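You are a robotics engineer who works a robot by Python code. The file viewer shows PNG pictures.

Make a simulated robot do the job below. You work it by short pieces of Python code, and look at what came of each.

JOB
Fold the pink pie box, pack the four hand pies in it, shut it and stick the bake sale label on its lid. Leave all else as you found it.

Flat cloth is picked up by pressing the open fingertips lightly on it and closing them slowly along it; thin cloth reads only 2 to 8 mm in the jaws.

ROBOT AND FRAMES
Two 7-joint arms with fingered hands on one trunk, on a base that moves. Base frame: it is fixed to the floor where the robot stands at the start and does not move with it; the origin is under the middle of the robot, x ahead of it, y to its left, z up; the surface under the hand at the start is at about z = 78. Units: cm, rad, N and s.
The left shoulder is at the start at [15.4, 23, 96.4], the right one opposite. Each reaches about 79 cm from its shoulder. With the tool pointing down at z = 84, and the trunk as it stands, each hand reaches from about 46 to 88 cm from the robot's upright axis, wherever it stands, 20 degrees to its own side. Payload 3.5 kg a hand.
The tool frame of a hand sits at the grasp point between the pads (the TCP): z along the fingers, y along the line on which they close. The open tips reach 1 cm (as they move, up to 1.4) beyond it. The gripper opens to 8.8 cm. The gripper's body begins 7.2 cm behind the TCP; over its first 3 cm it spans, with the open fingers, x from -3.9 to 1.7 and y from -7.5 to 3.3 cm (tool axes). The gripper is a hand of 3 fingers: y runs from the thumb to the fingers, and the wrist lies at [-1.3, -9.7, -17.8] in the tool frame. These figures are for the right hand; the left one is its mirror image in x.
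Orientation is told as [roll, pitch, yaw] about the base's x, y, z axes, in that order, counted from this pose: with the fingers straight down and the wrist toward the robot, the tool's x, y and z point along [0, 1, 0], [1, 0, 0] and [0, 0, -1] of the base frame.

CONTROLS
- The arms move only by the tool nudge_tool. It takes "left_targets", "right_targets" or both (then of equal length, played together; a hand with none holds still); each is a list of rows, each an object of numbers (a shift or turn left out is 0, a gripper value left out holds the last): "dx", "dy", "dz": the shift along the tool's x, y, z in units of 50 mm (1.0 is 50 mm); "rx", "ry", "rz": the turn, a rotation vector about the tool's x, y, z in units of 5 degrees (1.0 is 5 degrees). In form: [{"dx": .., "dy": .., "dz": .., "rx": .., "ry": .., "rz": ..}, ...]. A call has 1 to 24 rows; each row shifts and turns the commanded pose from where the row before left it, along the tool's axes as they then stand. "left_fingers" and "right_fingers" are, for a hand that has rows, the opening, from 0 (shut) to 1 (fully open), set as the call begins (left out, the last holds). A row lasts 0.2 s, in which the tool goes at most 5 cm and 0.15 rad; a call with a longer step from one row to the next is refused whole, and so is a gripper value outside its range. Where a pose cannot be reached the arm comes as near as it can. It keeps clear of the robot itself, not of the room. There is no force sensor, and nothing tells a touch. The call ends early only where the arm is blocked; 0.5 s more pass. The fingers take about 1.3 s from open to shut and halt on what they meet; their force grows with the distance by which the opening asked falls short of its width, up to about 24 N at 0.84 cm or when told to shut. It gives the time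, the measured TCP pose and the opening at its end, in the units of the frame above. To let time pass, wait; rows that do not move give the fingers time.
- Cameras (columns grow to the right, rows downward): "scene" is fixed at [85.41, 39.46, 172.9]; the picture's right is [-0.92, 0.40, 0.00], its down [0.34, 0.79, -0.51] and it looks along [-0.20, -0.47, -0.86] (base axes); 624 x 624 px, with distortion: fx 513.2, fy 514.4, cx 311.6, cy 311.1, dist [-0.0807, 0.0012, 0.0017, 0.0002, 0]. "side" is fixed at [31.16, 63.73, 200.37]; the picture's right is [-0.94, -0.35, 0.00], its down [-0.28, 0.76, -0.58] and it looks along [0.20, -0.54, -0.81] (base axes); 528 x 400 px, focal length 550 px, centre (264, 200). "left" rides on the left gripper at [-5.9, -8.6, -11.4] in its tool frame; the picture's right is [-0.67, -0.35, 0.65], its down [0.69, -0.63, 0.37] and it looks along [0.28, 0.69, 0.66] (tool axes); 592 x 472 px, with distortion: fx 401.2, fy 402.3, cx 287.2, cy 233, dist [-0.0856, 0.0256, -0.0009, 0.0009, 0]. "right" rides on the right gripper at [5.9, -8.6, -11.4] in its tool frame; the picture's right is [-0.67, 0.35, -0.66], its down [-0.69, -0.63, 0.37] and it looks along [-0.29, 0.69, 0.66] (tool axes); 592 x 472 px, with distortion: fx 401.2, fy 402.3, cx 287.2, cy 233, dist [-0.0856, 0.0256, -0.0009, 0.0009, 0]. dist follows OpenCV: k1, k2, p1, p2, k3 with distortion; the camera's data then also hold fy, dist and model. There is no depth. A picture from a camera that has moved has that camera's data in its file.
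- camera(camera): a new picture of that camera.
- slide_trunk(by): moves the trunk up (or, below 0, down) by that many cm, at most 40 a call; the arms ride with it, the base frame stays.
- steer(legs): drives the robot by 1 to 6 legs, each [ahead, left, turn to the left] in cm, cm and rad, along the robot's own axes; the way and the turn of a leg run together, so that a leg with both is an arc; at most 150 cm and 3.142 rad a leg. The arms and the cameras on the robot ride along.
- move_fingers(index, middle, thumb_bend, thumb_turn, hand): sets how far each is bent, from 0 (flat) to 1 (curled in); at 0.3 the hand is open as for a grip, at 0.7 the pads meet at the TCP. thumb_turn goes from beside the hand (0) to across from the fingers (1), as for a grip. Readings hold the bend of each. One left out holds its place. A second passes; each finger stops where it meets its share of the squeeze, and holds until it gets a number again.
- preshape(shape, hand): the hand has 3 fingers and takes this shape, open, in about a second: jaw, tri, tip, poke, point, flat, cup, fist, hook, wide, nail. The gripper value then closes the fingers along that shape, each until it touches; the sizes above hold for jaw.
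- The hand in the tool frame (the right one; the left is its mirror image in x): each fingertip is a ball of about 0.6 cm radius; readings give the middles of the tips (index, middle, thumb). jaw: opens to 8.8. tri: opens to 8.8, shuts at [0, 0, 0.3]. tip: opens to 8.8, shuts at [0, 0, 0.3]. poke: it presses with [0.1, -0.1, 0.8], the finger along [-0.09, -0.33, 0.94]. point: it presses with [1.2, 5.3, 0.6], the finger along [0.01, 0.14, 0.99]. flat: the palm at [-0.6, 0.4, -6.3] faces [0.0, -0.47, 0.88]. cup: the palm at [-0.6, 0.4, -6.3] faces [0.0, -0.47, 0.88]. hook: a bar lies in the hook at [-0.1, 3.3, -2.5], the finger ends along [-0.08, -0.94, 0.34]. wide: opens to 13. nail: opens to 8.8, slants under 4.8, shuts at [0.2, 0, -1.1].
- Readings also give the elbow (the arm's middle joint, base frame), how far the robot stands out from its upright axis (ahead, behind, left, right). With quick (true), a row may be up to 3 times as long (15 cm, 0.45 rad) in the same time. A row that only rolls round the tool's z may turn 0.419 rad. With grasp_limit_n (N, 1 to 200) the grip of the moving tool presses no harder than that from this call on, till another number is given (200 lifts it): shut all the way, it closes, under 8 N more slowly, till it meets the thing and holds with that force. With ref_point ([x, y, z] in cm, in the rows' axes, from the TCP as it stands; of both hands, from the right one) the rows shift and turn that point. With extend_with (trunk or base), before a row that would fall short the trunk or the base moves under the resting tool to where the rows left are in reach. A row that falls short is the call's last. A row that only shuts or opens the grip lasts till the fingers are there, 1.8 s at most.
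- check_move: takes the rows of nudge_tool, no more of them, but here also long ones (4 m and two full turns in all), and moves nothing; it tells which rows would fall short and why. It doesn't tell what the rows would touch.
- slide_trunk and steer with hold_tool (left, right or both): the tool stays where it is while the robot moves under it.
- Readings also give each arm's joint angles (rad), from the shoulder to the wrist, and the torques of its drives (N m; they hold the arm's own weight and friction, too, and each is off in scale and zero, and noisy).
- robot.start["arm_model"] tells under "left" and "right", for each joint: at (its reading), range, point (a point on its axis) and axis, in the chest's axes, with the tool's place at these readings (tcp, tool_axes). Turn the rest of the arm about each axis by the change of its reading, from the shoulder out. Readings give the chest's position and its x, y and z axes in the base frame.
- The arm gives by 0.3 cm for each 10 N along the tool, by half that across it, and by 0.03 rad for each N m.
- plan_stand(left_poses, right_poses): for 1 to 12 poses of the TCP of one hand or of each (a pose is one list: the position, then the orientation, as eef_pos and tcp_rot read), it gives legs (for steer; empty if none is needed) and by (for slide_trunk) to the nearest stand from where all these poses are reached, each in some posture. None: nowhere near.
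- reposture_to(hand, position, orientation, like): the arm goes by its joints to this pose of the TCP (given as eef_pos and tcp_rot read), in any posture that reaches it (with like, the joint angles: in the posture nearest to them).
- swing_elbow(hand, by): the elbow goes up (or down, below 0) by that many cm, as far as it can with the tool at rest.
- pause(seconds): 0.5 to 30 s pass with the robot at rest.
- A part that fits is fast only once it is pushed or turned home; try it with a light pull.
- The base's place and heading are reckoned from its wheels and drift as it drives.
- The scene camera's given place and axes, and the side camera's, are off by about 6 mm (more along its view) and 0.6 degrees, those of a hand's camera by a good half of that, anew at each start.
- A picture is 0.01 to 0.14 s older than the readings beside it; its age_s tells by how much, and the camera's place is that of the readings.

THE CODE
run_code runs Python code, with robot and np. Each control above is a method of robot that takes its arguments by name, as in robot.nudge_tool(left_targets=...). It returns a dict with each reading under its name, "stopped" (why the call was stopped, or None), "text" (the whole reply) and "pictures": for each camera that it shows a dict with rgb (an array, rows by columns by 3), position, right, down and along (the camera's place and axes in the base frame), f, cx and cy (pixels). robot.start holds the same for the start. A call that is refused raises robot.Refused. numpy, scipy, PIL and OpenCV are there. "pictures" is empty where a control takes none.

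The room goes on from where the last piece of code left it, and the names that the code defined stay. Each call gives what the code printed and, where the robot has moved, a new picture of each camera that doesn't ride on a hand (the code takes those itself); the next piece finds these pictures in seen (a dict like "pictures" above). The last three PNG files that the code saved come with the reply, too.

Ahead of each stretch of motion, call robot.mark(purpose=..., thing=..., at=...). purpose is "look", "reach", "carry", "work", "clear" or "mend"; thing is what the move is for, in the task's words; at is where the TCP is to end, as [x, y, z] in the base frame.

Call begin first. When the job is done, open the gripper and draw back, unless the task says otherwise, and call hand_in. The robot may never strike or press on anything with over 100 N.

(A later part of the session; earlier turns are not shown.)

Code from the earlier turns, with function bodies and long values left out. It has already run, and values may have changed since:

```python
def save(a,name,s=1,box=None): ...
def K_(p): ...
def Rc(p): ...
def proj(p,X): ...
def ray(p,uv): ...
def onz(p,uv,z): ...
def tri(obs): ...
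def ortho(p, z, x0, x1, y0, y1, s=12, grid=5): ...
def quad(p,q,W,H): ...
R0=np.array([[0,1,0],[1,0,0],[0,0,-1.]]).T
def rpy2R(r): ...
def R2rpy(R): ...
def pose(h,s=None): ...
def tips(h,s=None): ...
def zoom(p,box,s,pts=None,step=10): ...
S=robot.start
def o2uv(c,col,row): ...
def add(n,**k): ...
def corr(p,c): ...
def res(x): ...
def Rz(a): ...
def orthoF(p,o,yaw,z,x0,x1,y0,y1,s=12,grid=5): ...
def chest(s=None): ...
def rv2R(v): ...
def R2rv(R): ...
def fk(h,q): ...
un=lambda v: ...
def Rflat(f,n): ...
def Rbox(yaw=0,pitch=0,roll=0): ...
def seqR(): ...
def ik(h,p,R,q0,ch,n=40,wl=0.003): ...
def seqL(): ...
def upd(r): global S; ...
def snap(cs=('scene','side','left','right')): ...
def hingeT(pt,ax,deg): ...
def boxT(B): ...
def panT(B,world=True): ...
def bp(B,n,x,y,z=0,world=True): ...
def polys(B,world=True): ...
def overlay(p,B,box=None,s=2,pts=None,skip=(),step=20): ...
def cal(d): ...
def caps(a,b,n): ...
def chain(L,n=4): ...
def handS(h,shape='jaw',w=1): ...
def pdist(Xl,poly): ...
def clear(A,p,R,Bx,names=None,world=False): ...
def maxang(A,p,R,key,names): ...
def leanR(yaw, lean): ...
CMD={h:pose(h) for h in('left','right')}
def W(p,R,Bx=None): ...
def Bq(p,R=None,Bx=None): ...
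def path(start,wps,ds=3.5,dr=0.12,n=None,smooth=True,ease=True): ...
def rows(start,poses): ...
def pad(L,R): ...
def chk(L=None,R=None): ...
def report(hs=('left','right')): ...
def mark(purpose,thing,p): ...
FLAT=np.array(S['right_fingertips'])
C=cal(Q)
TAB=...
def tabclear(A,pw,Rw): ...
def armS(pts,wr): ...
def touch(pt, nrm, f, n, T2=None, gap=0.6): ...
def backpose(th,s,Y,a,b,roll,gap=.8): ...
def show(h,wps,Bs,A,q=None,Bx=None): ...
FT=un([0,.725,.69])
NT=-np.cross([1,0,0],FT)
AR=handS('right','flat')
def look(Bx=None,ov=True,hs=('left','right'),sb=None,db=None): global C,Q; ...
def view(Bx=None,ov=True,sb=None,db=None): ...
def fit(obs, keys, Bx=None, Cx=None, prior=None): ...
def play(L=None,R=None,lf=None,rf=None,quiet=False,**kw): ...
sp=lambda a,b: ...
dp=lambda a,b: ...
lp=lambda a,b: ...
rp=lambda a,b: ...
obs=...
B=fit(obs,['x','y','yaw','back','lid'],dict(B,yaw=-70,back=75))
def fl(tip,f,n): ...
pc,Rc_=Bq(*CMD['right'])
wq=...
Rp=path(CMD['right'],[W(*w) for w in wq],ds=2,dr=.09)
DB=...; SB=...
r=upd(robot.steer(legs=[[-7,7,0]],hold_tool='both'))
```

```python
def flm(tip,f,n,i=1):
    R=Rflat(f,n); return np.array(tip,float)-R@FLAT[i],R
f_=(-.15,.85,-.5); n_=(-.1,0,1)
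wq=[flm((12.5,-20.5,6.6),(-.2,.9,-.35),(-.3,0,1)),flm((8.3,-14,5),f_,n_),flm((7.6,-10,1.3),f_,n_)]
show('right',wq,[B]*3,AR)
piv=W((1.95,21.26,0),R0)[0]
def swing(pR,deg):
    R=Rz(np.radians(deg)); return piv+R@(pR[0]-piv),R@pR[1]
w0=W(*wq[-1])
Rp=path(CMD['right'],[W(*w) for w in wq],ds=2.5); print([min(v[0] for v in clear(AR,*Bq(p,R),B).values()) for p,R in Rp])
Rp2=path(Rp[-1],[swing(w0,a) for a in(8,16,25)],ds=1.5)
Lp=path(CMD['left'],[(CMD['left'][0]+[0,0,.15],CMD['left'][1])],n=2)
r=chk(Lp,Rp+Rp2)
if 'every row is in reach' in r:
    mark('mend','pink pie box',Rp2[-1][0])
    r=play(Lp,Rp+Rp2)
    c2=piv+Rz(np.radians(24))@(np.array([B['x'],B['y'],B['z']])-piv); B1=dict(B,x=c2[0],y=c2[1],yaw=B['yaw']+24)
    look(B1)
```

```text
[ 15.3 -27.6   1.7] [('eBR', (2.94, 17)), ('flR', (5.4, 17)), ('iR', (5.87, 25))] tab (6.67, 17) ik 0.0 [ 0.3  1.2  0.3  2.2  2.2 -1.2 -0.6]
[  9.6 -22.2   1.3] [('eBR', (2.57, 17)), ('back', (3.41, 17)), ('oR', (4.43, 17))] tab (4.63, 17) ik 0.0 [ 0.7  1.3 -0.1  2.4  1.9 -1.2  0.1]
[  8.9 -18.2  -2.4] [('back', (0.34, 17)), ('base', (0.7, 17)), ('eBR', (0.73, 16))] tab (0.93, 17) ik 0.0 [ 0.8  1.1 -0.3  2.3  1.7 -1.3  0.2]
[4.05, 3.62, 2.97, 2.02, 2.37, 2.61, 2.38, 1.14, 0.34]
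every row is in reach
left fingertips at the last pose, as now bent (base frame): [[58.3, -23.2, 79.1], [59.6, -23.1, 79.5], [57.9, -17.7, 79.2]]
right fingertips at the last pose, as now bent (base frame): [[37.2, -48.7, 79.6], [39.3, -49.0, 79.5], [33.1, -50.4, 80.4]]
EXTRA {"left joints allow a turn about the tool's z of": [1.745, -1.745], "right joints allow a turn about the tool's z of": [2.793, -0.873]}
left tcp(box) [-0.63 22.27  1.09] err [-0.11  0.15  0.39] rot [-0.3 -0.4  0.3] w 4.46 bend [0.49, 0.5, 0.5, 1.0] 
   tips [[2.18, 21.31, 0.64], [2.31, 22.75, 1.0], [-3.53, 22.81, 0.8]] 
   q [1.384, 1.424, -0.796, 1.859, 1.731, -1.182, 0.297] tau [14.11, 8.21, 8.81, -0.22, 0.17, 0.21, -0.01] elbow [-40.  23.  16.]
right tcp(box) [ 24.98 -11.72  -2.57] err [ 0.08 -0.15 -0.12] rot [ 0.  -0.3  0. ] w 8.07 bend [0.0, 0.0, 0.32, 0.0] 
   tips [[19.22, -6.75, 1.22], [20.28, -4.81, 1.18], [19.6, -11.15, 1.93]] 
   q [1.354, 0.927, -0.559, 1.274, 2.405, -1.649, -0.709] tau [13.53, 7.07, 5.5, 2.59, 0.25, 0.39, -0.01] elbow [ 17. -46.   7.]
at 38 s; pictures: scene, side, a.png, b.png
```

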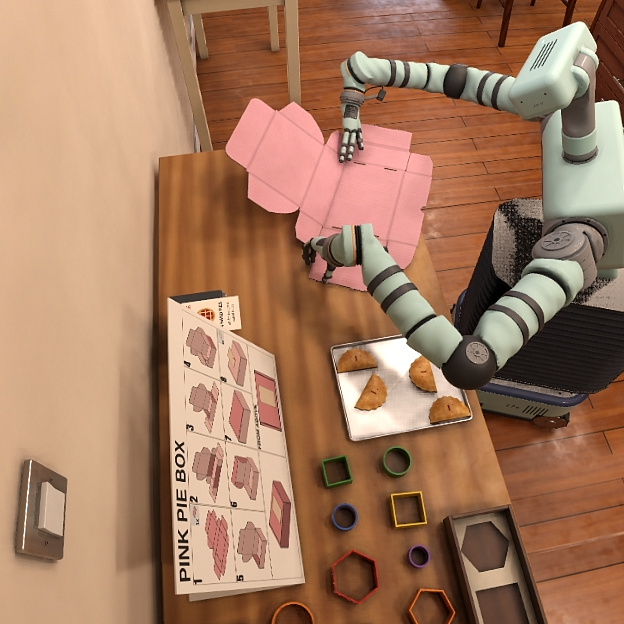

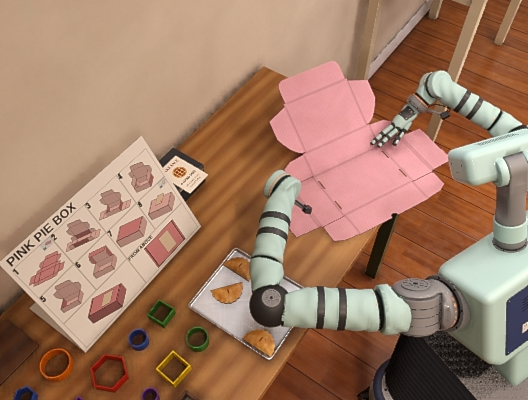

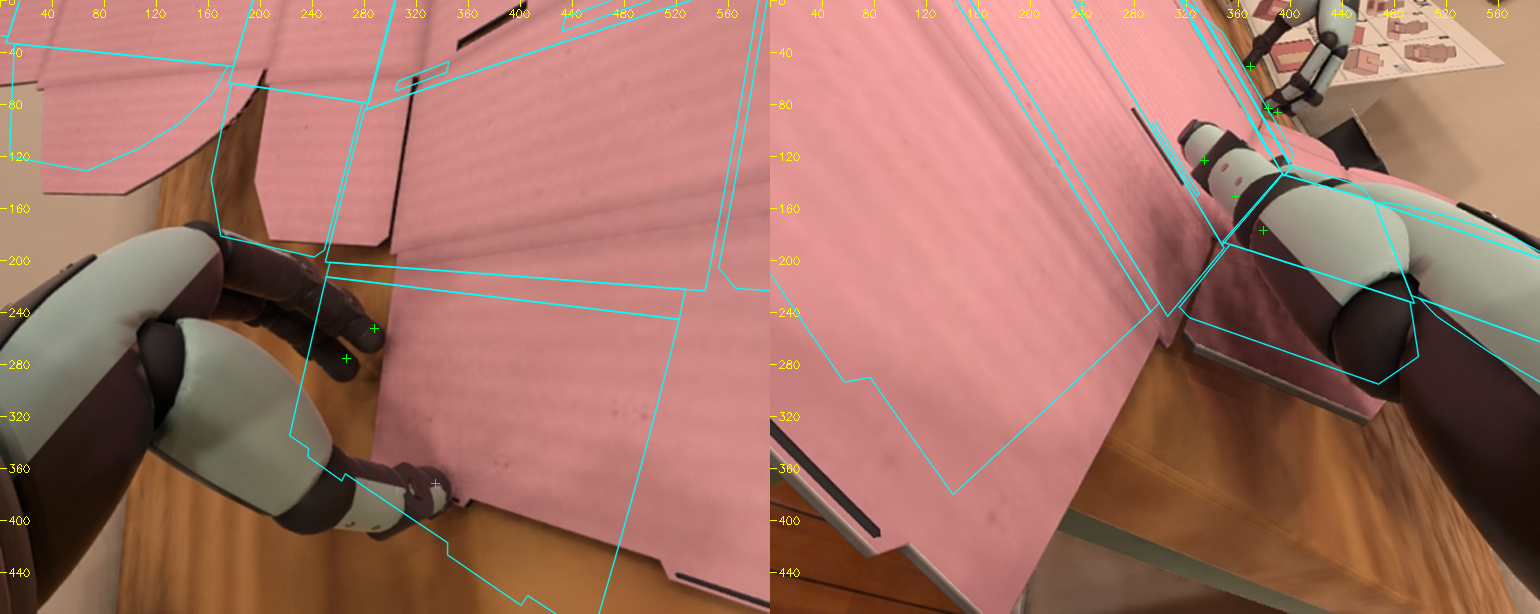

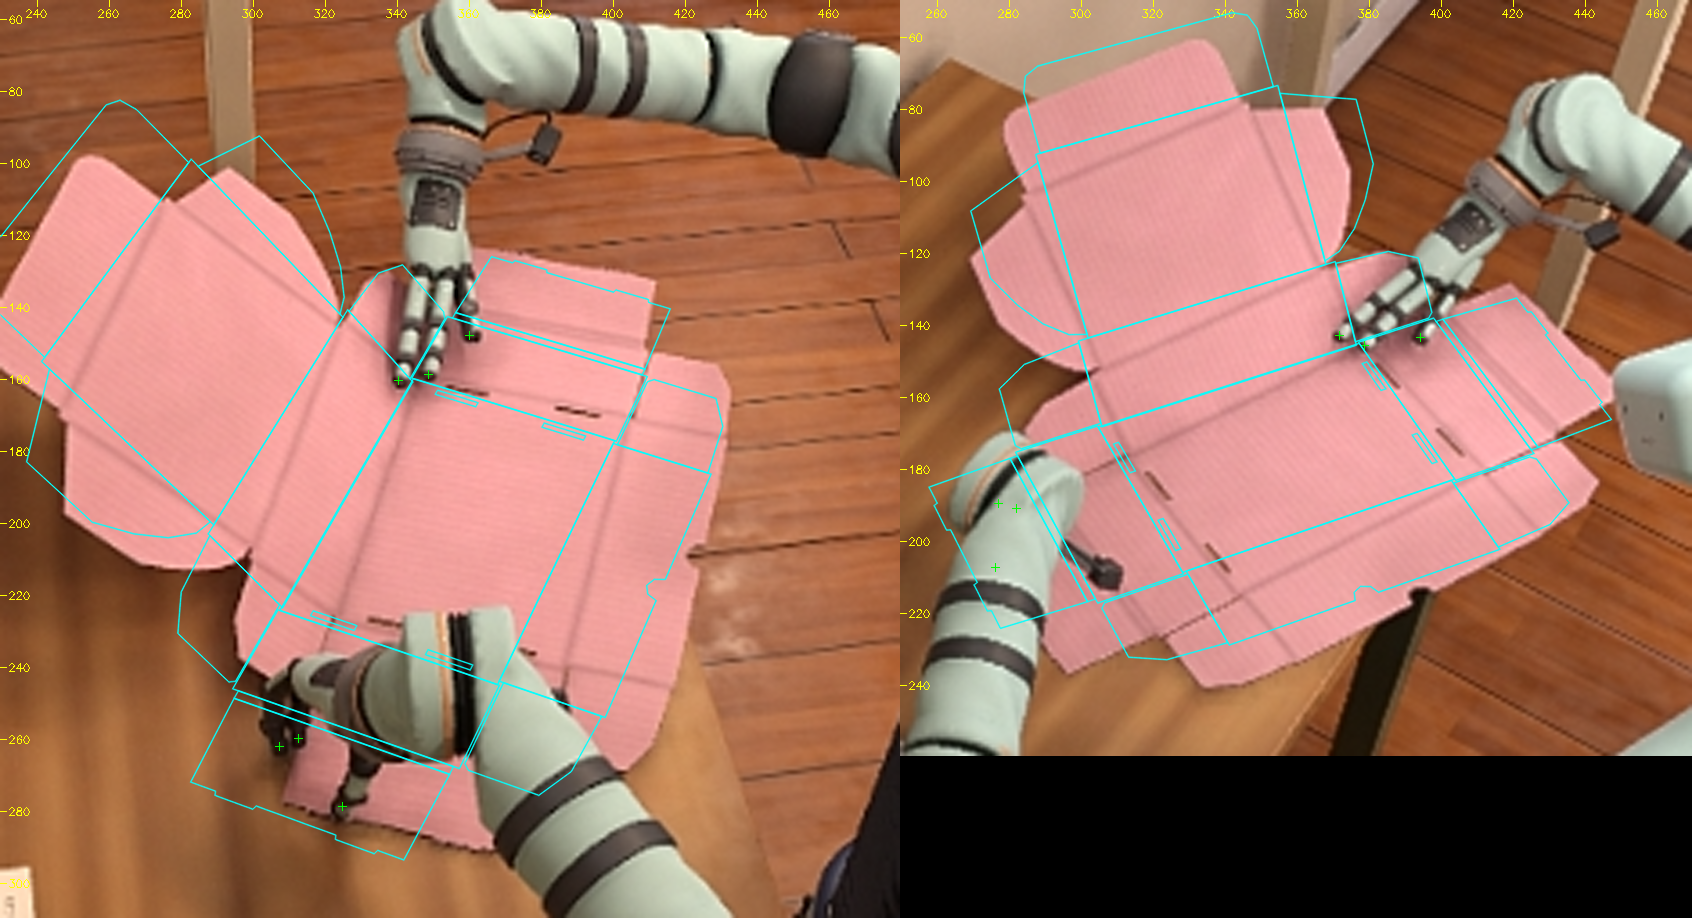

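```python
W0=int(round((SB[2]-SB[0])*3.6))
sp=lambda a,b:(SB[0]+(a+.5)/3.6-.5,SB[1]+(b+.5)/3.6-.5)
dp=lambda a,b:(DB[0]+(a-int(round((SB[2]-SB[0])*3.6))+.5)/3.6-.5,DB[1]+(b+.5)/3.6-.5)
obs=[('scene','base',-4.05,-11.18,sp(578,411)),('scene','iL',7.1,26.5,sp(283,802)),('scene','iR',-7.1,-26.5,sp(656,280)),
('side','base',-4.05,-11.18,dp(1450,442)),('side','base',4.05,11.18,dp(1159,486)),('side','base',-4.05,11.18,dp(1218,558)),('side','iR',7.1,-26.5,dp(1510,283)),('side','iL',-7.1,26.5,dp(1070,673)),
('scene','flL',26.8,17,sp(64,514)),('scene','flR',26.8,-17,sp(228,168)),('side','flL',26.8,17,dp(971,259)),('side','flR',26.8,-17,dp(1324,110)),('left','flL',26.8,17,lp(42,193)),('left','eBL',12.95,18.8,lp(270,240))]
B=fit(obs,['x','y','yaw','back','lid'],dict(B1,yaw=-38,back=30))
report(); print(sorted(clear(AR,*Bq(*pose('right')),B).items(),key=lambda k:k[1][0])[:3])
def where():
    rb=S['robot x, y, heading']; print('table',Bq(np.c_[TAB,np.full(4,78.4)])[:,:2].round(1).tolist(),'robot',Bq([rb[0],rb[1],78.4]).round(1),round(np.degrees(rb[2])-B['yaw'],1))
where(); view()
```

```text
{'x': np.float64(38.69), 'y': np.float64(-36.05), 'yaw': np.float64(-39.13), 'back': np.float64(33.47), 'lid': np.float64(2.07)} res [-0.3  1.  -0.3 -0.5 -0.4  1.   0.2  0.7 -0.4  0.1 -0.   0.8 -0.2 -0.2
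 -0.7  1.4  0.1  0.1 -0.9 -0.6 -1.3  0.2 -0.7 -0.8  0.3 -2.   1.4 -1.8]
left tcp(box) [ 5.48 24.46  1.09] err [-0.01  0.19  0.39] rot [-0.5 -0.2  0.3] w 4.46 bend [0.49, 0.5, 0.5, 1.0] 
   tips [[7.34, 22.15, 0.64], [8.22, 23.29, 1.0], [3.31, 26.46, 0.8]] 
   q [1.384, 1.424, -0.796, 1.859, 1.731, -1.182, 0.297] tau [14.11, 8.21, 8.81, -0.22, 0.17, 0.21, -0.01] elbow [-27.  46.  16.]
right tcp(box) [  9.05 -17.95  -2.57] err [-0.02 -0.17 -0.12] rot [-0.1 -0.3  0. ] w 8.07 bend [0.0, 0.0, 0.32, 0.0] 
   tips [[6.82, -10.68, 1.22], [8.75, -9.6, 1.18], [4.8, -14.6, 1.93]] 
   q [1.354, 0.927, -0.559, 1.274, 2.405, -1.649, -0.709] tau [13.53, 7.07, 5.5, 2.59, 0.25, 0.39, -0.01] elbow [-16. -43.   7.]
[('back', (-0.29, 17)), ('eBR', (0.47, 15)), ('base', (0.58, 8))]
table [[-0.3, -25.5], [55.6, 0.0], [-2.6, 127.3], [-58.5, 101.7]] robot [-56.6  -4.   -0. ] 2.5
at 38 s; pictures: a.png, b.png
```

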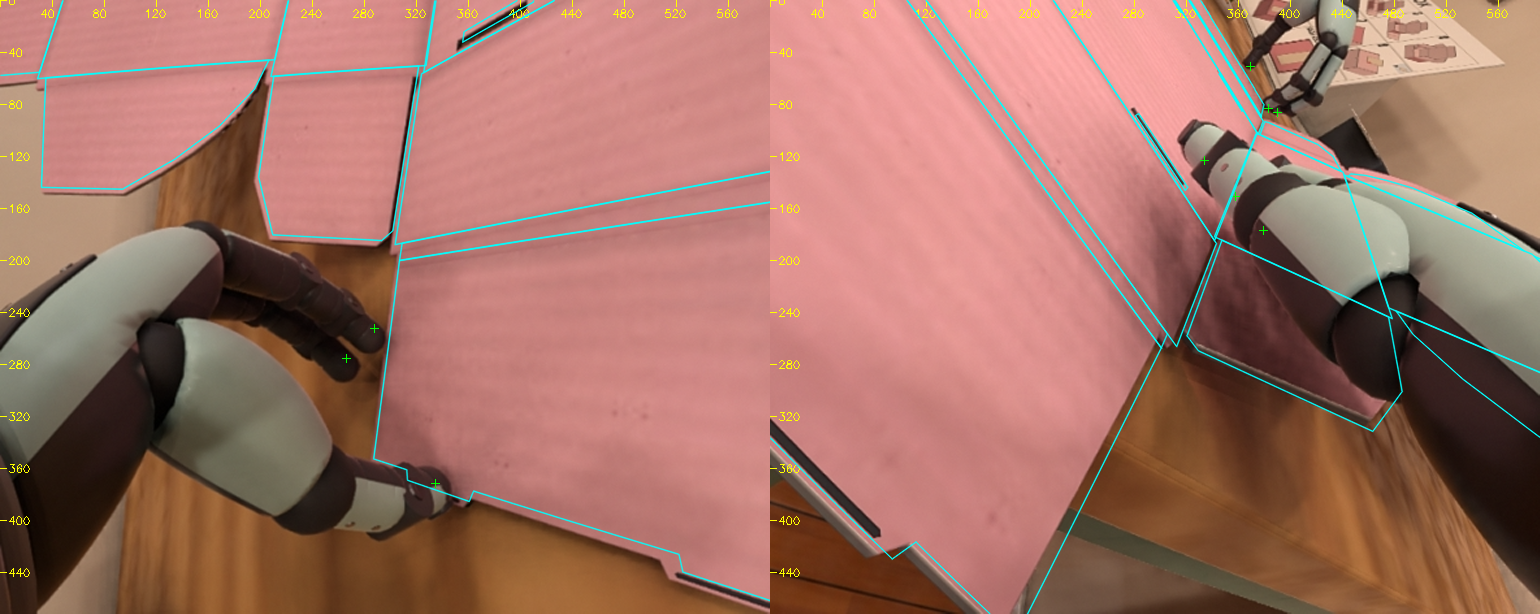

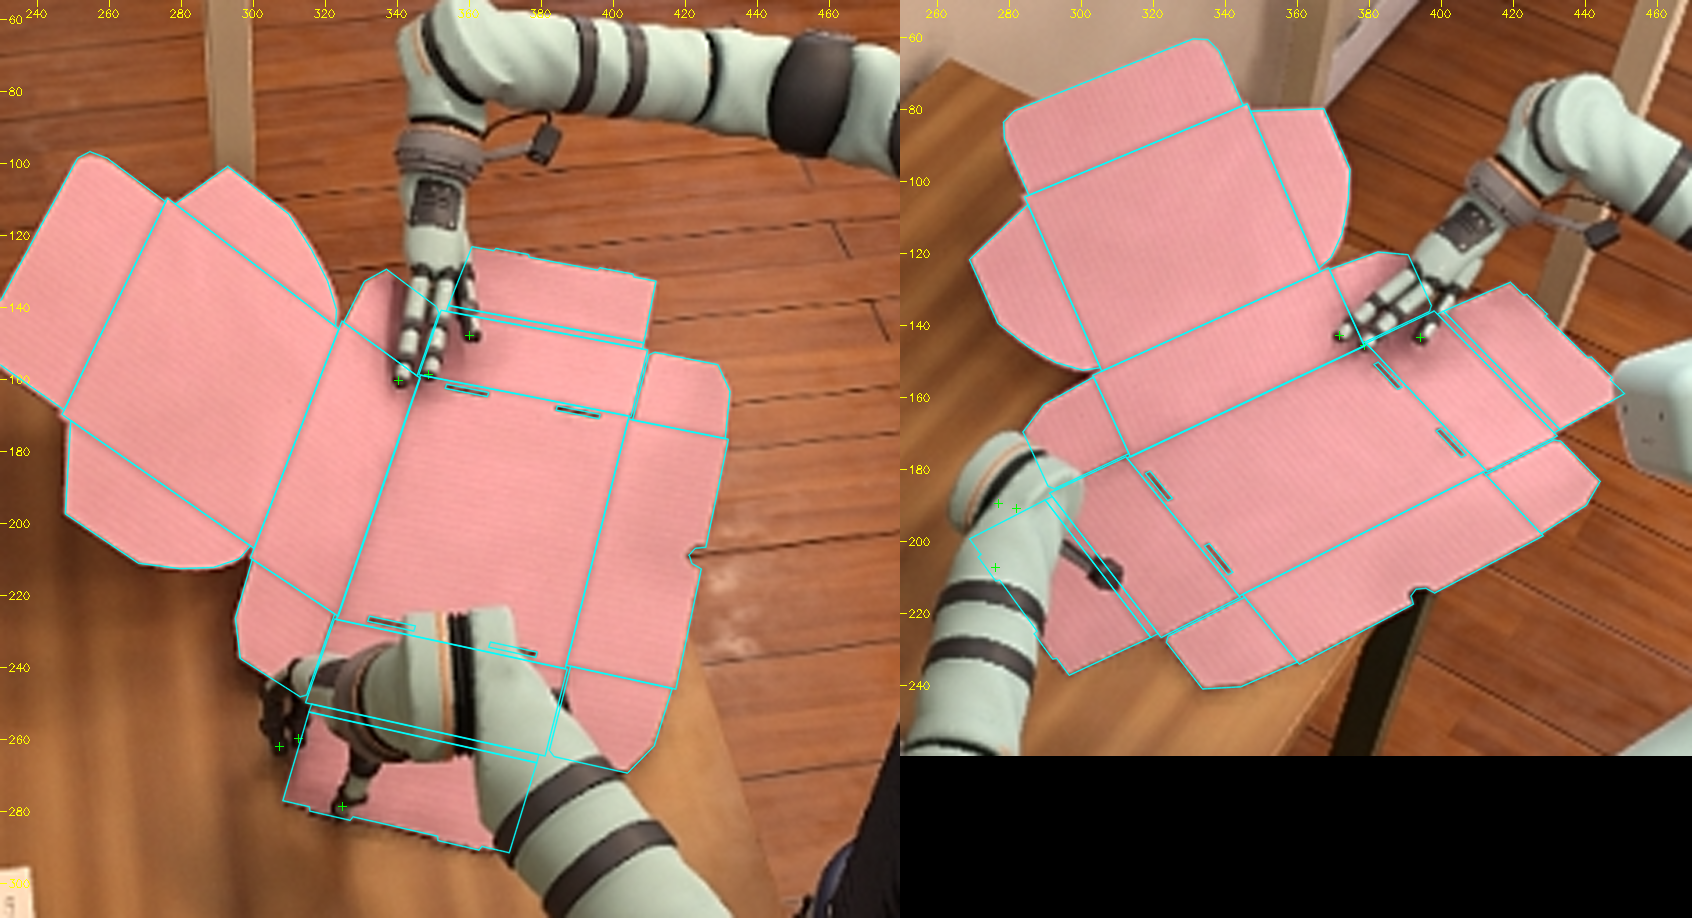

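```python
B.update(back=43,lid=0)
def backpose(th,s,Y,a,b,roll,gap=.95):
    t=np.radians(th); u=np.array([np.cos(t),0,np.sin(t)]); n=np.array([-np.sin(t),0,np.cos(t)]); r=np.radians(roll)
    return touch(np.array([7.62,Y,0])+s*u,n,np.array([0,1,0])+a*n+b*u,(-np.sin(r),0,np.cos(r)),gap=gap)
wq=[flm((7.8,-14.5,4.5),(-.1,.87,-.45),(-.1,0,1)),flm((11,-21,6.3),(0,.92,-.3),(-.25,0,1)),flm((17.3,-19.5,5.2),(.15,.97,-.05),(-.5,0,1)),backpose(43,12,-12,.03,.27,40,gap=2.2)]
show('right',wq,[B]*4,AR)
Rp=path(CMD['right'],[W(*w) for w in wq],ds=2.5); print([min(v[0] for v in clear(AR,*Bq(p,R),B).values()) for p,R in Rp])
AL1=handS('left','jaw',1)
RS=Rbox(-25)@rv2R(np.array([1.,0,0])*np.radians(-1.1)); tg=np.array([0,22.8,1.9])
print((np.array([[-.48,4.86,.16],[.99,5,.24],[-.08,-5.03,.05]])@RS.T+tg).round(2))
for a in(90,130,145,170): print(a,sorted(clear(AL1,tg-[0,0,1],RS,dict(B,back=a),['back','lid','tuck','flL','eBL']).items(),key=lambda k:k[1][0])[:2])
pl,Rl=Bq(*CMD['left'])
Lp=path(CMD['left'],[W(pl+[-1,-.3,1.5],Rl),W(tg,RS)],n=8)
r=chk(Lp,Rp)
if 'every row is in reach' in r:
    mark('reach','back wall of the pie box',Rp[-1][0])
    r=play(Lp,Rp,lf=1)
    look()
```

```text
[  8.6 -22.6   0.3] [('eBR', (2.54, 17)), ('back', (3.72, 17)), ('oR', (3.88, 8))] tab (4.11, 8) ik 0.0 [ 1.3  0.9 -0.4  1.2  2.6 -1.9 -0.7]
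[ 11.9 -28.3   1. ] [('eBR', (2.87, 17)), ('iR', (4.83, 25)), ('sR', (6.03, 8))] tab (5.54, 8) ik 0.0 [ 1.3  0.9 -0.1  0.9  2.6 -2.  -0.9]
[ 18.8 -25.4  -1.5] [('eBR', (3.58, 8)), ('flR', (3.9, 17)), ('iR', (5.74, 25))] tab (4.09, 8) ik 0.0 [ 1.4  0.7  0.1  0.5  2.4 -1.9 -1.4]
[ 21.8 -16.4   0.1] [('flR', (1.38, 13)), ('lid', (1.73, 17)), ('eBR', (2.67, 25))] tab (1.56, 22) ik 0.0 [ 1.4  0.5  0.3  0.5  2.3 -1.7 -1.7]
[0.72, 2.18, 2.55, 2.2, 2.5, 3.16, 2.81, 3.0, 3.56, 2.87, 2.41, 1.77, 1.38]
[[ 4.2  20.31  1.83]
 [ 4.95 21.58  1.76]
 [-4.59 24.85  1.75]]
90 [('eBL', (2.69, 19)), ('flL', (7.52, 0))]
130 [('eBL', (0.69, 5)), ('flL', (4.42, 0))]
145 [('eBL', (0.6, 7)), ('flL', (4.02, 43))]
170 [('eBL', (0.8, 11)), ('flL', (6.76, 29))]
every row is in reach
left fingertips at the last pose, as now bent (base frame): [[53.9, -21.0, 80.4], [55.1, -20.2, 80.5], [51.8, -15.5, 80.4]]
right fingertips at the last pose, as now bent (base frame): [[44.2, -56.4, 84.1], [45.4, -57.0, 85.6], [41.0, -57.5, 81.1]]
EXTRA {"left joints allow a turn about the tool's z of": [1.571, -1.396], "right joints allow a turn about the tool's z of": [2.094, -0.175]}
left tcp(box) [-0.13 23.05  2.34] err [-0.13  0.25  0.44] rot [-0.5 -0.4  0.4] w 8.19 bend [0.32, 0.3, 0.34, 0.98] 
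   tips [[3.88, 20.63, 2.21], [4.72, 21.79, 2.1], [-4.71, 25.15, 2.13]] 
   q [1.356, 1.583, -0.787, 2.089, 1.71, -1.154, 0.808] tau [11.77, 7.43, 8.57, -0.49, 0.09, 0.2, 0.02] elbow [-31.  48.  19.]
right tcp(box) [ 22.12 -16.57  -0.03] err [ 0.31 -0.2  -0.11] rot [-0.3 -0.2  0.1] w 8.07 bend [0.0, 0.0, 0.32, 0.0] 
   tips [[17.42, -12.27, 5.59], [18.89, -11.87, 7.13], [15.76, -15.18, 2.63]] 
   q [1.415, 0.539, 0.026, 0.531, 2.498, -1.611, -1.773] tau [15.71, 6.37, 1.64, 4.87, 0.55, 0.2, 0.05] elbow [-13. -33.   4.]
at 42 s; pictures: scene, side, a.png, b.png
```

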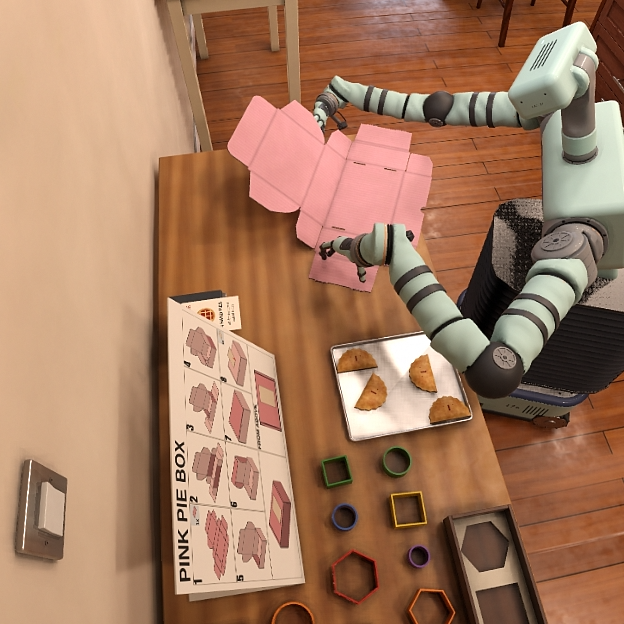

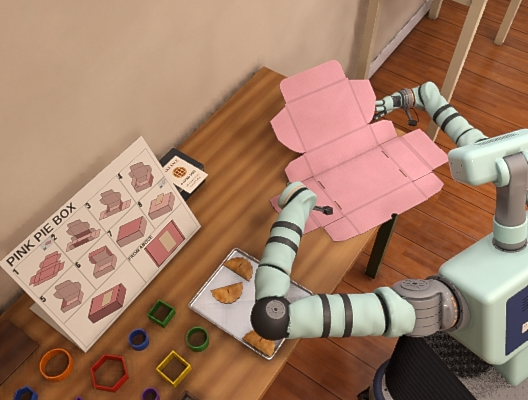

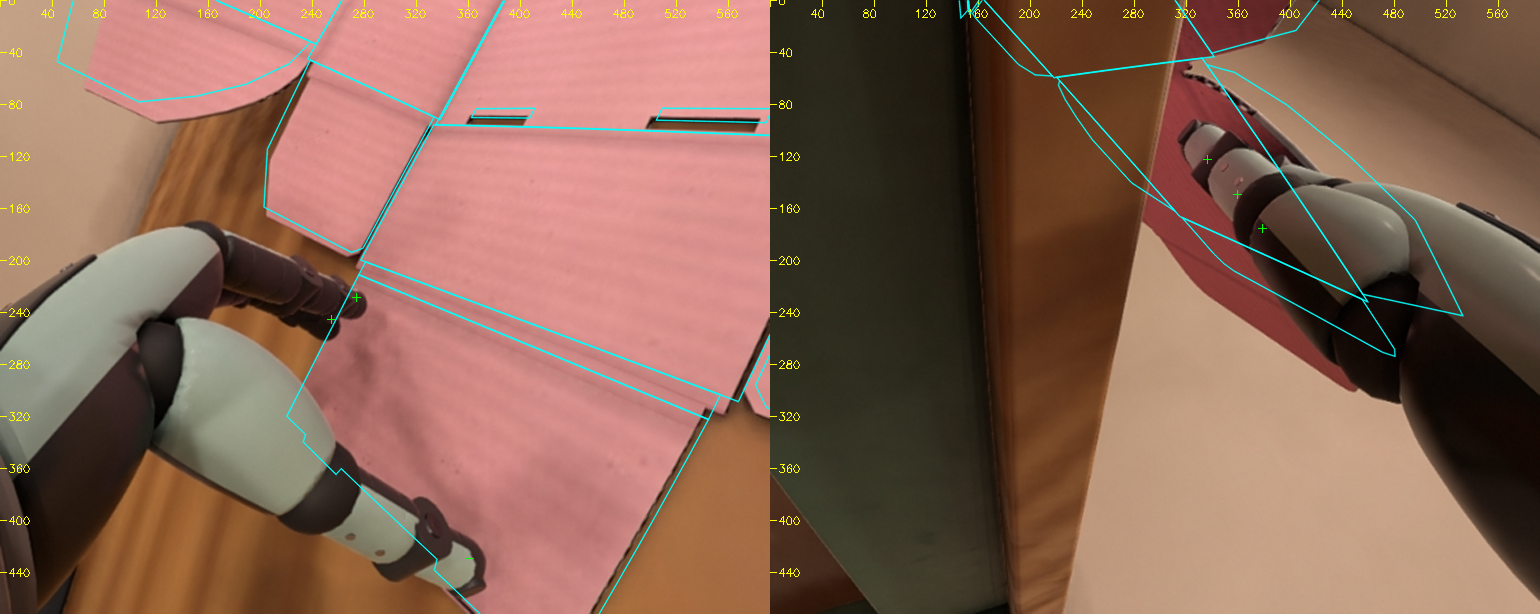

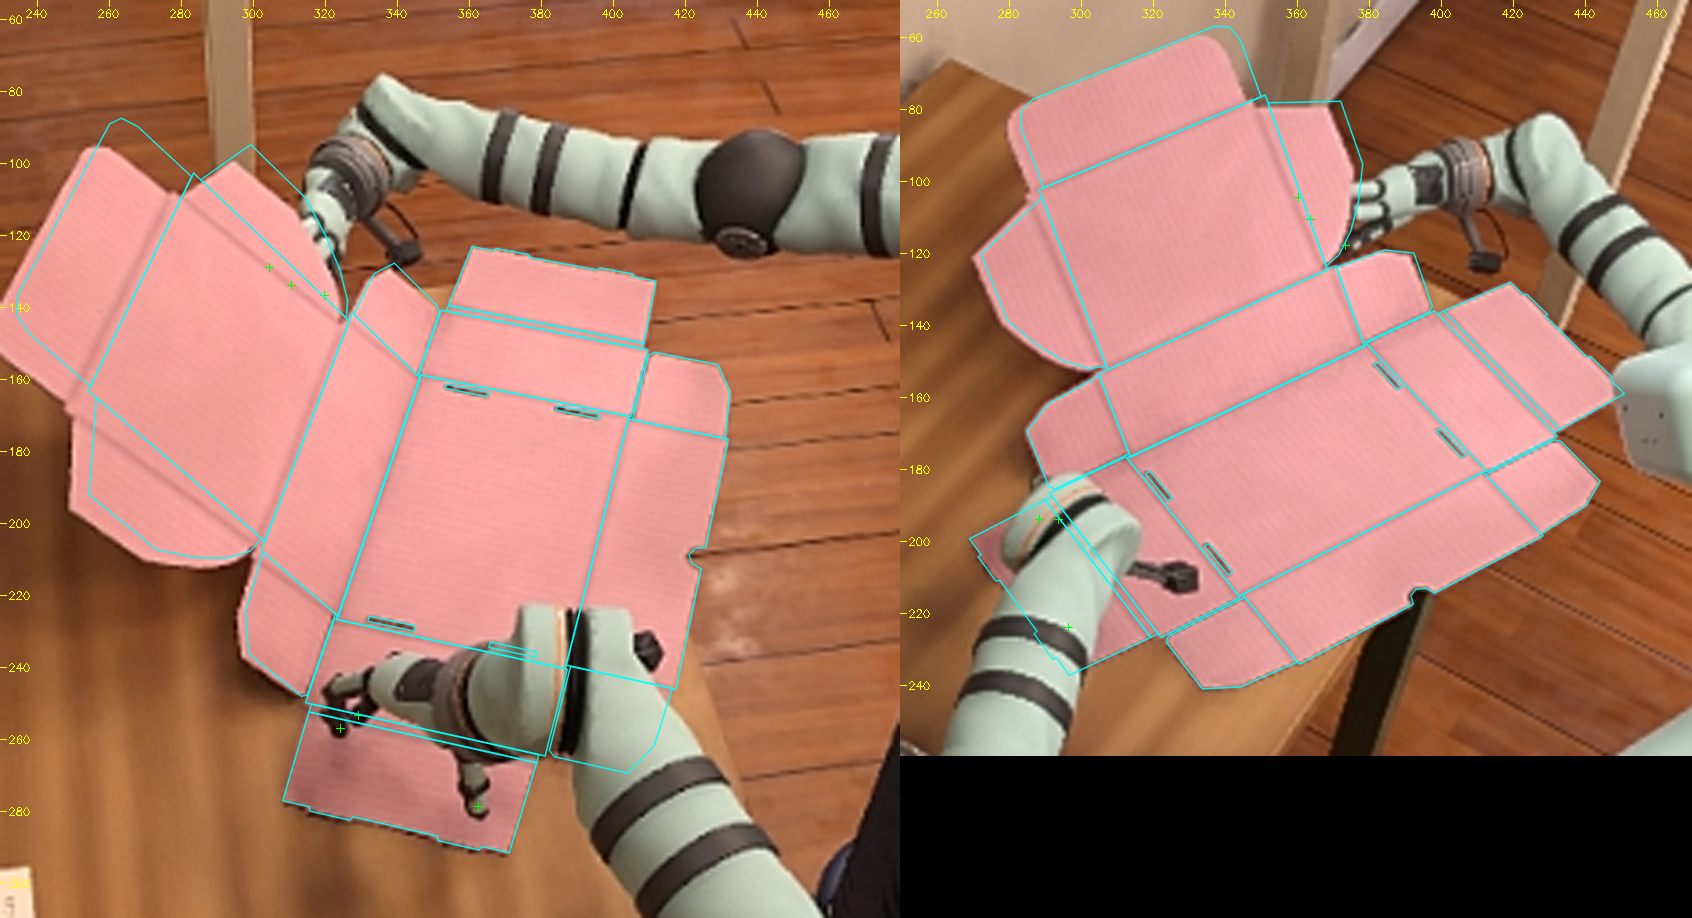

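```python
B.update(back=37)
p,R=CMD['left']; Lp=path(CMD['left'],[(p+[0,0,-1.9],R)],n=4)
wq=[backpose(47,12,-9,.05,.27,45),backpose(65,12.5,-7,.1,.1,55),backpose(88,12.5,-6,.2,-.1,68)]
show('right',wq,[dict(B,back=a) for a in(47,65,88)],AR)
Rp=[CMD['right']]*3+path(CMD['right'],[W(*w) for w in wq],ds=1.5,dr=.08)
r=chk(Lp,Rp)
if 'every row is in reach' in r:
    mark('work','back wall of the pie box',Rp[-1][0])
    r=play(Lp,Rp)
    B.update(back=88)
    look()
```

```text
[ 21.1 -13.3   2. ] [('lid', (0.18, 17)), ('flR', (0.2, 15)), ('eBR', (1.58, 25))] tab (2.26, 19) ik 0.0 [ 1.4  0.4  0.1  0.7  2.4 -1.6 -1.8]
[ 19.9 -11.    6.2] [('lid', (0.21, 17)), ('flR', (0.43, 13)), ('back', (1.66, 25))] tab (5.14, 33) ik 0.0 [ 1.5  0.4  0.2  0.6  2.3 -1.8 -1.8]
[16.6 -9.7 10.1] [('lid', (0.25, 8)), ('flR', (0.99, 4)), ('back', (2.2, 25))] tab (8.02, 33) ik 0.0 [ 1.5  0.5  0.2  0.9  2.3 -2.  -1.7]
every row is in reach
left fingertips at the last pose, as now bent (base frame): [[54.7, -22.6, 78.7], [56.0, -22.1, 78.6], [50.9, -13.7, 78.6]]
right fingertips at the last pose, as now bent (base frame): [[41.2, -46.8, 89.8], [42.3, -46.1, 91.5], [39.4, -50.2, 87.5]]
EXTRA {"left joints allow a turn about the tool's z of": [1.745, -1.396], "right joints allow a turn about the tool's z of": [1.571, -2.269]}
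left tcp(box) [-0.19 23.03  0.66] err [-0.19  0.23  0.66] rot [-0.5 -0.3  0.2] w 7.85 bend [0.31, 0.29, 0.38, 0.97] 
   tips [[4.02, 20.57, 0.52], [4.83, 21.71, 0.44], [-4.69, 24.91, 0.39]] 
   q [1.321, 1.569, -0.798, 2.089, 1.66, -1.121, 0.805] tau [9.15, 6.2, 5.31, -0.52, 0.18, -0.02, 0.08] elbow [-31.  48.  18.]
right tcp(box) [16.45 -9.91  9.88] err [-0.17 -0.24 -0.18] rot [-0.1 -0.  -0.2] w 8.07 bend [0.01, 0.0, 0.32, 0.0] 
   tips [[8.88, -6.78, 11.26], [9.14, -5.53, 13.07], [9.49, -10.55, 9.1]] 
   q [1.489, 0.56, -0.072, 0.916, 2.456, -1.834, -1.752] tau [16.49, 5.15, 2.4, 4.27, 0.55, 0.33, -0.01] elbow [-12. -33.   7.]
at 48 s; pictures: scene, side, a.png, b.png
```

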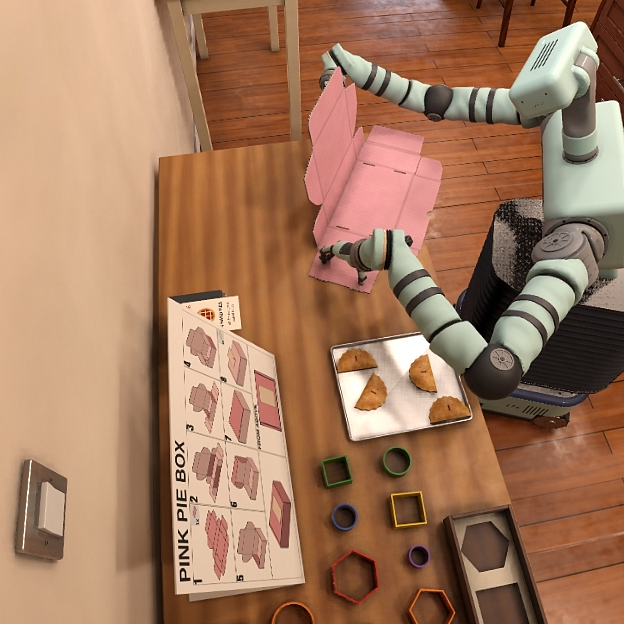

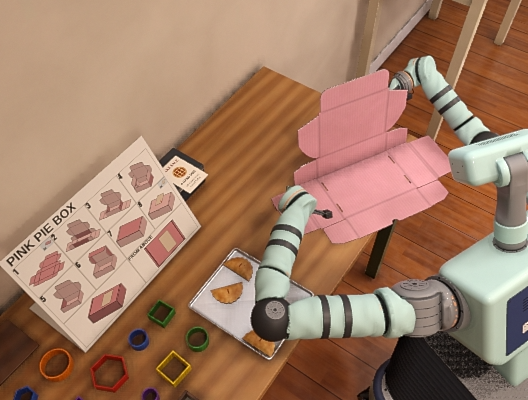

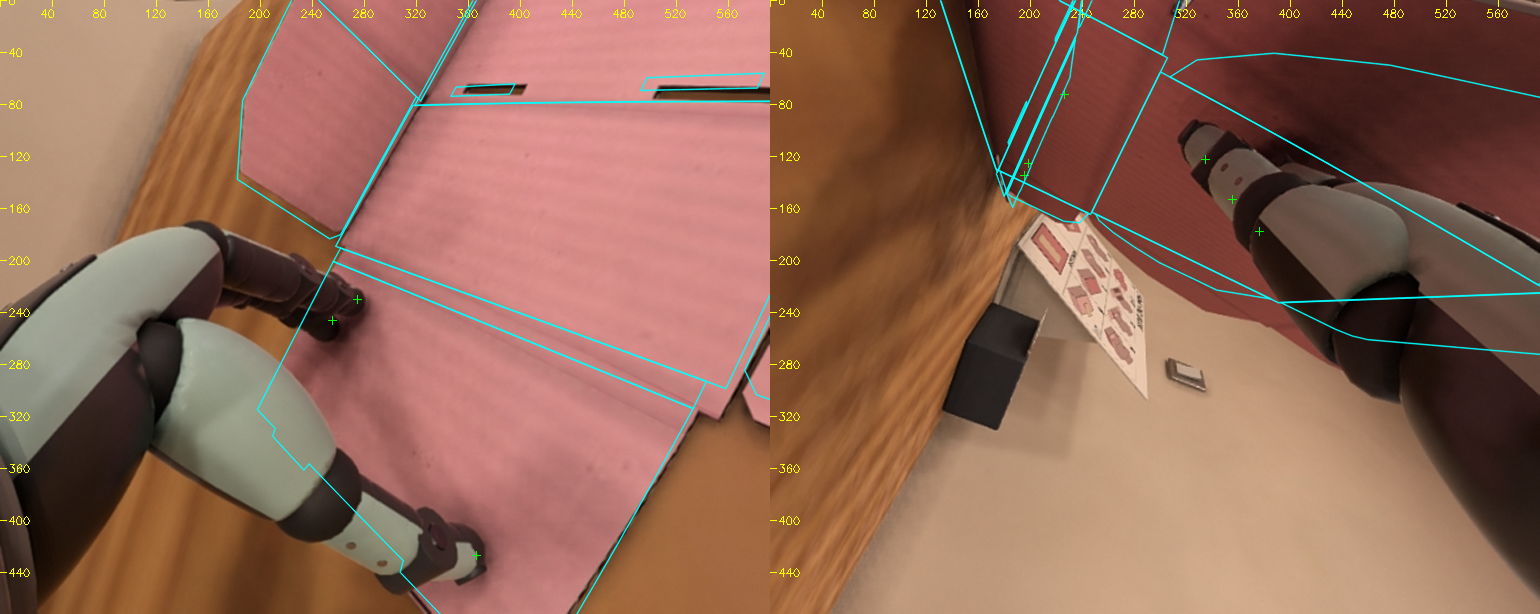

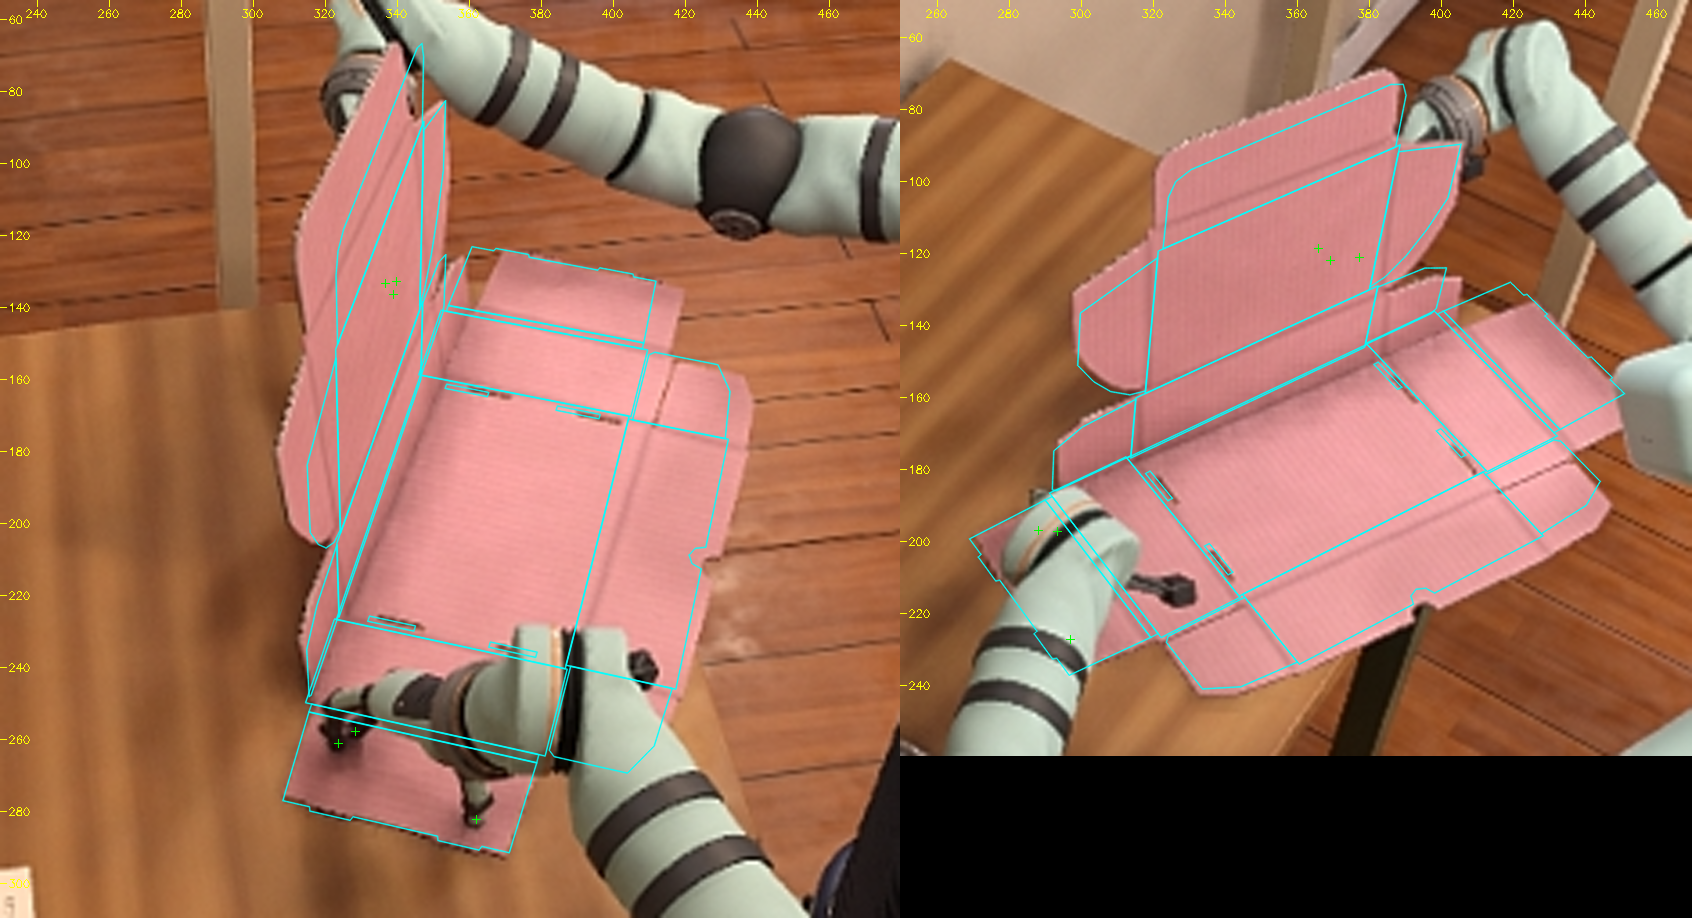

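```python
obs=[('scene','base',-4.05,-11.18,sp(601,417)),('scene','base',4.05,-11.18,sp(491,393)),('scene','iR',-7.1,-26.5,sp(685,290)),('scene','iR',7.1,-26.5,sp(503,254)),
('side','iR',7.1,-26.5,dp(1527,294)),('side','iL',-7.1,26.5,dp(1070,673)),('scene','iL',7.1,26.5,sp(283,799)),('left','base',4.05,11.18,lp(494,90)),
('scene','flL',26.8,17,sp(276,450)),('side','flL',26.8,17,dp(1073,294)),('side','flR',26.8,-17,dp(1461,143)),('left','eBL',12.95,18.8,lp(238,171)),('side','eBR',12.95,-18.8,dp(1461,278))]
B=fit(obs,['x','y','yaw','back','lid'],dict(B,yaw=-42,back=80)); where()
print(sorted(clear(AR,*Bq(*pose('right')),B).items(),key=lambda k:k[1][0])[:2])
p,R=CMD['left']; Lp=path(CMD['left'],[(p+[0,0,-.35],R)],n=2)
wq=[backpose(92,11,-5.5,.28,-.15,70),backpose(106,9.6,-5.5,.38,-.2,75),backpose(122,8.6,-5.5,.55,-.2,80)]
show('right',wq,[dict(B,back=a,lid=0) for a in(92,106,122)],AR)
Rp=[CMD['right']]*2+path(CMD['right'],[W(*w) for w in wq],ds=1.5,dr=.08)
r=chk(Lp,Rp)
if 'every row is in reach' in r:
    mark('work','back wall of the pie box',Rp[-1][0])
    r=play(Lp,Rp)
    B.update(back=122,lid=3)
    look()
```

```text
{'x': np.float64(37.81), 'y': np.float64(-35.38), 'yaw': np.float64(-41.65), 'back': np.float64(83.28), 'lid': np.float64(-2.8)} res [-1.   1.  -1.2  0.2 -0.3  0.1 -0.8 -2.2  1.8  2.5 -2.7  1.9  0.1 -1.6
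  1.  -1.4  0.3  2.4 -0.9  0.5  0.4 -1.4  1.  -0.7 -0.2 -0.6]
table [[1.9, -25.5], [56.6, 2.5], [-7.1, 127.1], [-61.8, 99.1]] robot [-55.3  -6.4  -0. ] 5.0
[('lid', (0.27, 17)), ('flR', (1.23, 12))]
[16.1 -8.8  9. ] [('lid', (0.25, 8)), ('flR', (1.27, 25)), ('back', (1.5, 25))] tab (7.52, 33) ik 0.0 [ 1.4  0.5 -0.   1.   2.4 -1.9 -1.7]
[14.1 -8.6  8.6] [('lid', (0.28, 8)), ('back', (1.17, 25)), ('flR', (1.21, 25))] tab (6.81, 25) ik 0.0 [ 1.4  0.5 -0.   1.2  2.4 -2.  -1.6]
[12.4 -8.2  7.9] [('lid', (0.3, 8)), ('back', (0.67, 8)), ('eBR', (1.49, 25))] tab (5.9, 25) ik 0.0 [ 1.4  0.6 -0.1  1.2  2.3 -2.  -1.6]
every row is in reach
left fingertips at the last pose, as now bent (base frame): [[54.8, -22.7, 78.3], [56.1, -22.2, 78.3], [51.0, -13.9, 78.4]]
right fingertips at the last pose, as now bent (base frame): [[36.5, -42.9, 85.4], [37.5, -41.6, 86.8], [35.1, -47.0, 84.5]]
EXTRA {"left joints allow a turn about the tool's z of": [1.745, -1.396], "right joints allow a turn about the tool's z of": [3.142, -2.269]}
left tcp(box) [-0.09 23.04  0.67] err [-0.19  0.19  1.02] rot [-0.3 -0.2  0.4] w 7.67 bend [0.31, 0.3, 0.38, 0.98] 
   tips [[4.24, 20.79, 0.51], [4.87, 21.98, 0.52], [-4.39, 24.79, 0.41]] 
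   q [1.325, 1.56, -0.801, 2.084, 1.658, -1.127, 0.806] tau [3.38, 5.67, 1.58, -0.02, 0.37, -0.28, 0.03] elbow [-31.  46.  18.]
right tcp(box) [12.1  -8.34  7.73] err [-0.26 -0.17 -0.15] rot [ 0.1  0.1 -0.1] w 8.07 bend [0.02, 0.0, 0.32, 0.0] 
   tips [[4.17, -6.32, 7.05], [3.89, -4.84, 8.36], [5.59, -10.48, 6.14]] 
   q [1.398, 0.634, -0.187, 1.283, 2.389, -1.908, -1.648] tau [14.58, 4.77, 2.73, 3.5, 0.28, -0.03, -0.08] elbow [-11. -36.   5.]
at 55 s; pictures: scene, side, a.png, b.png
```

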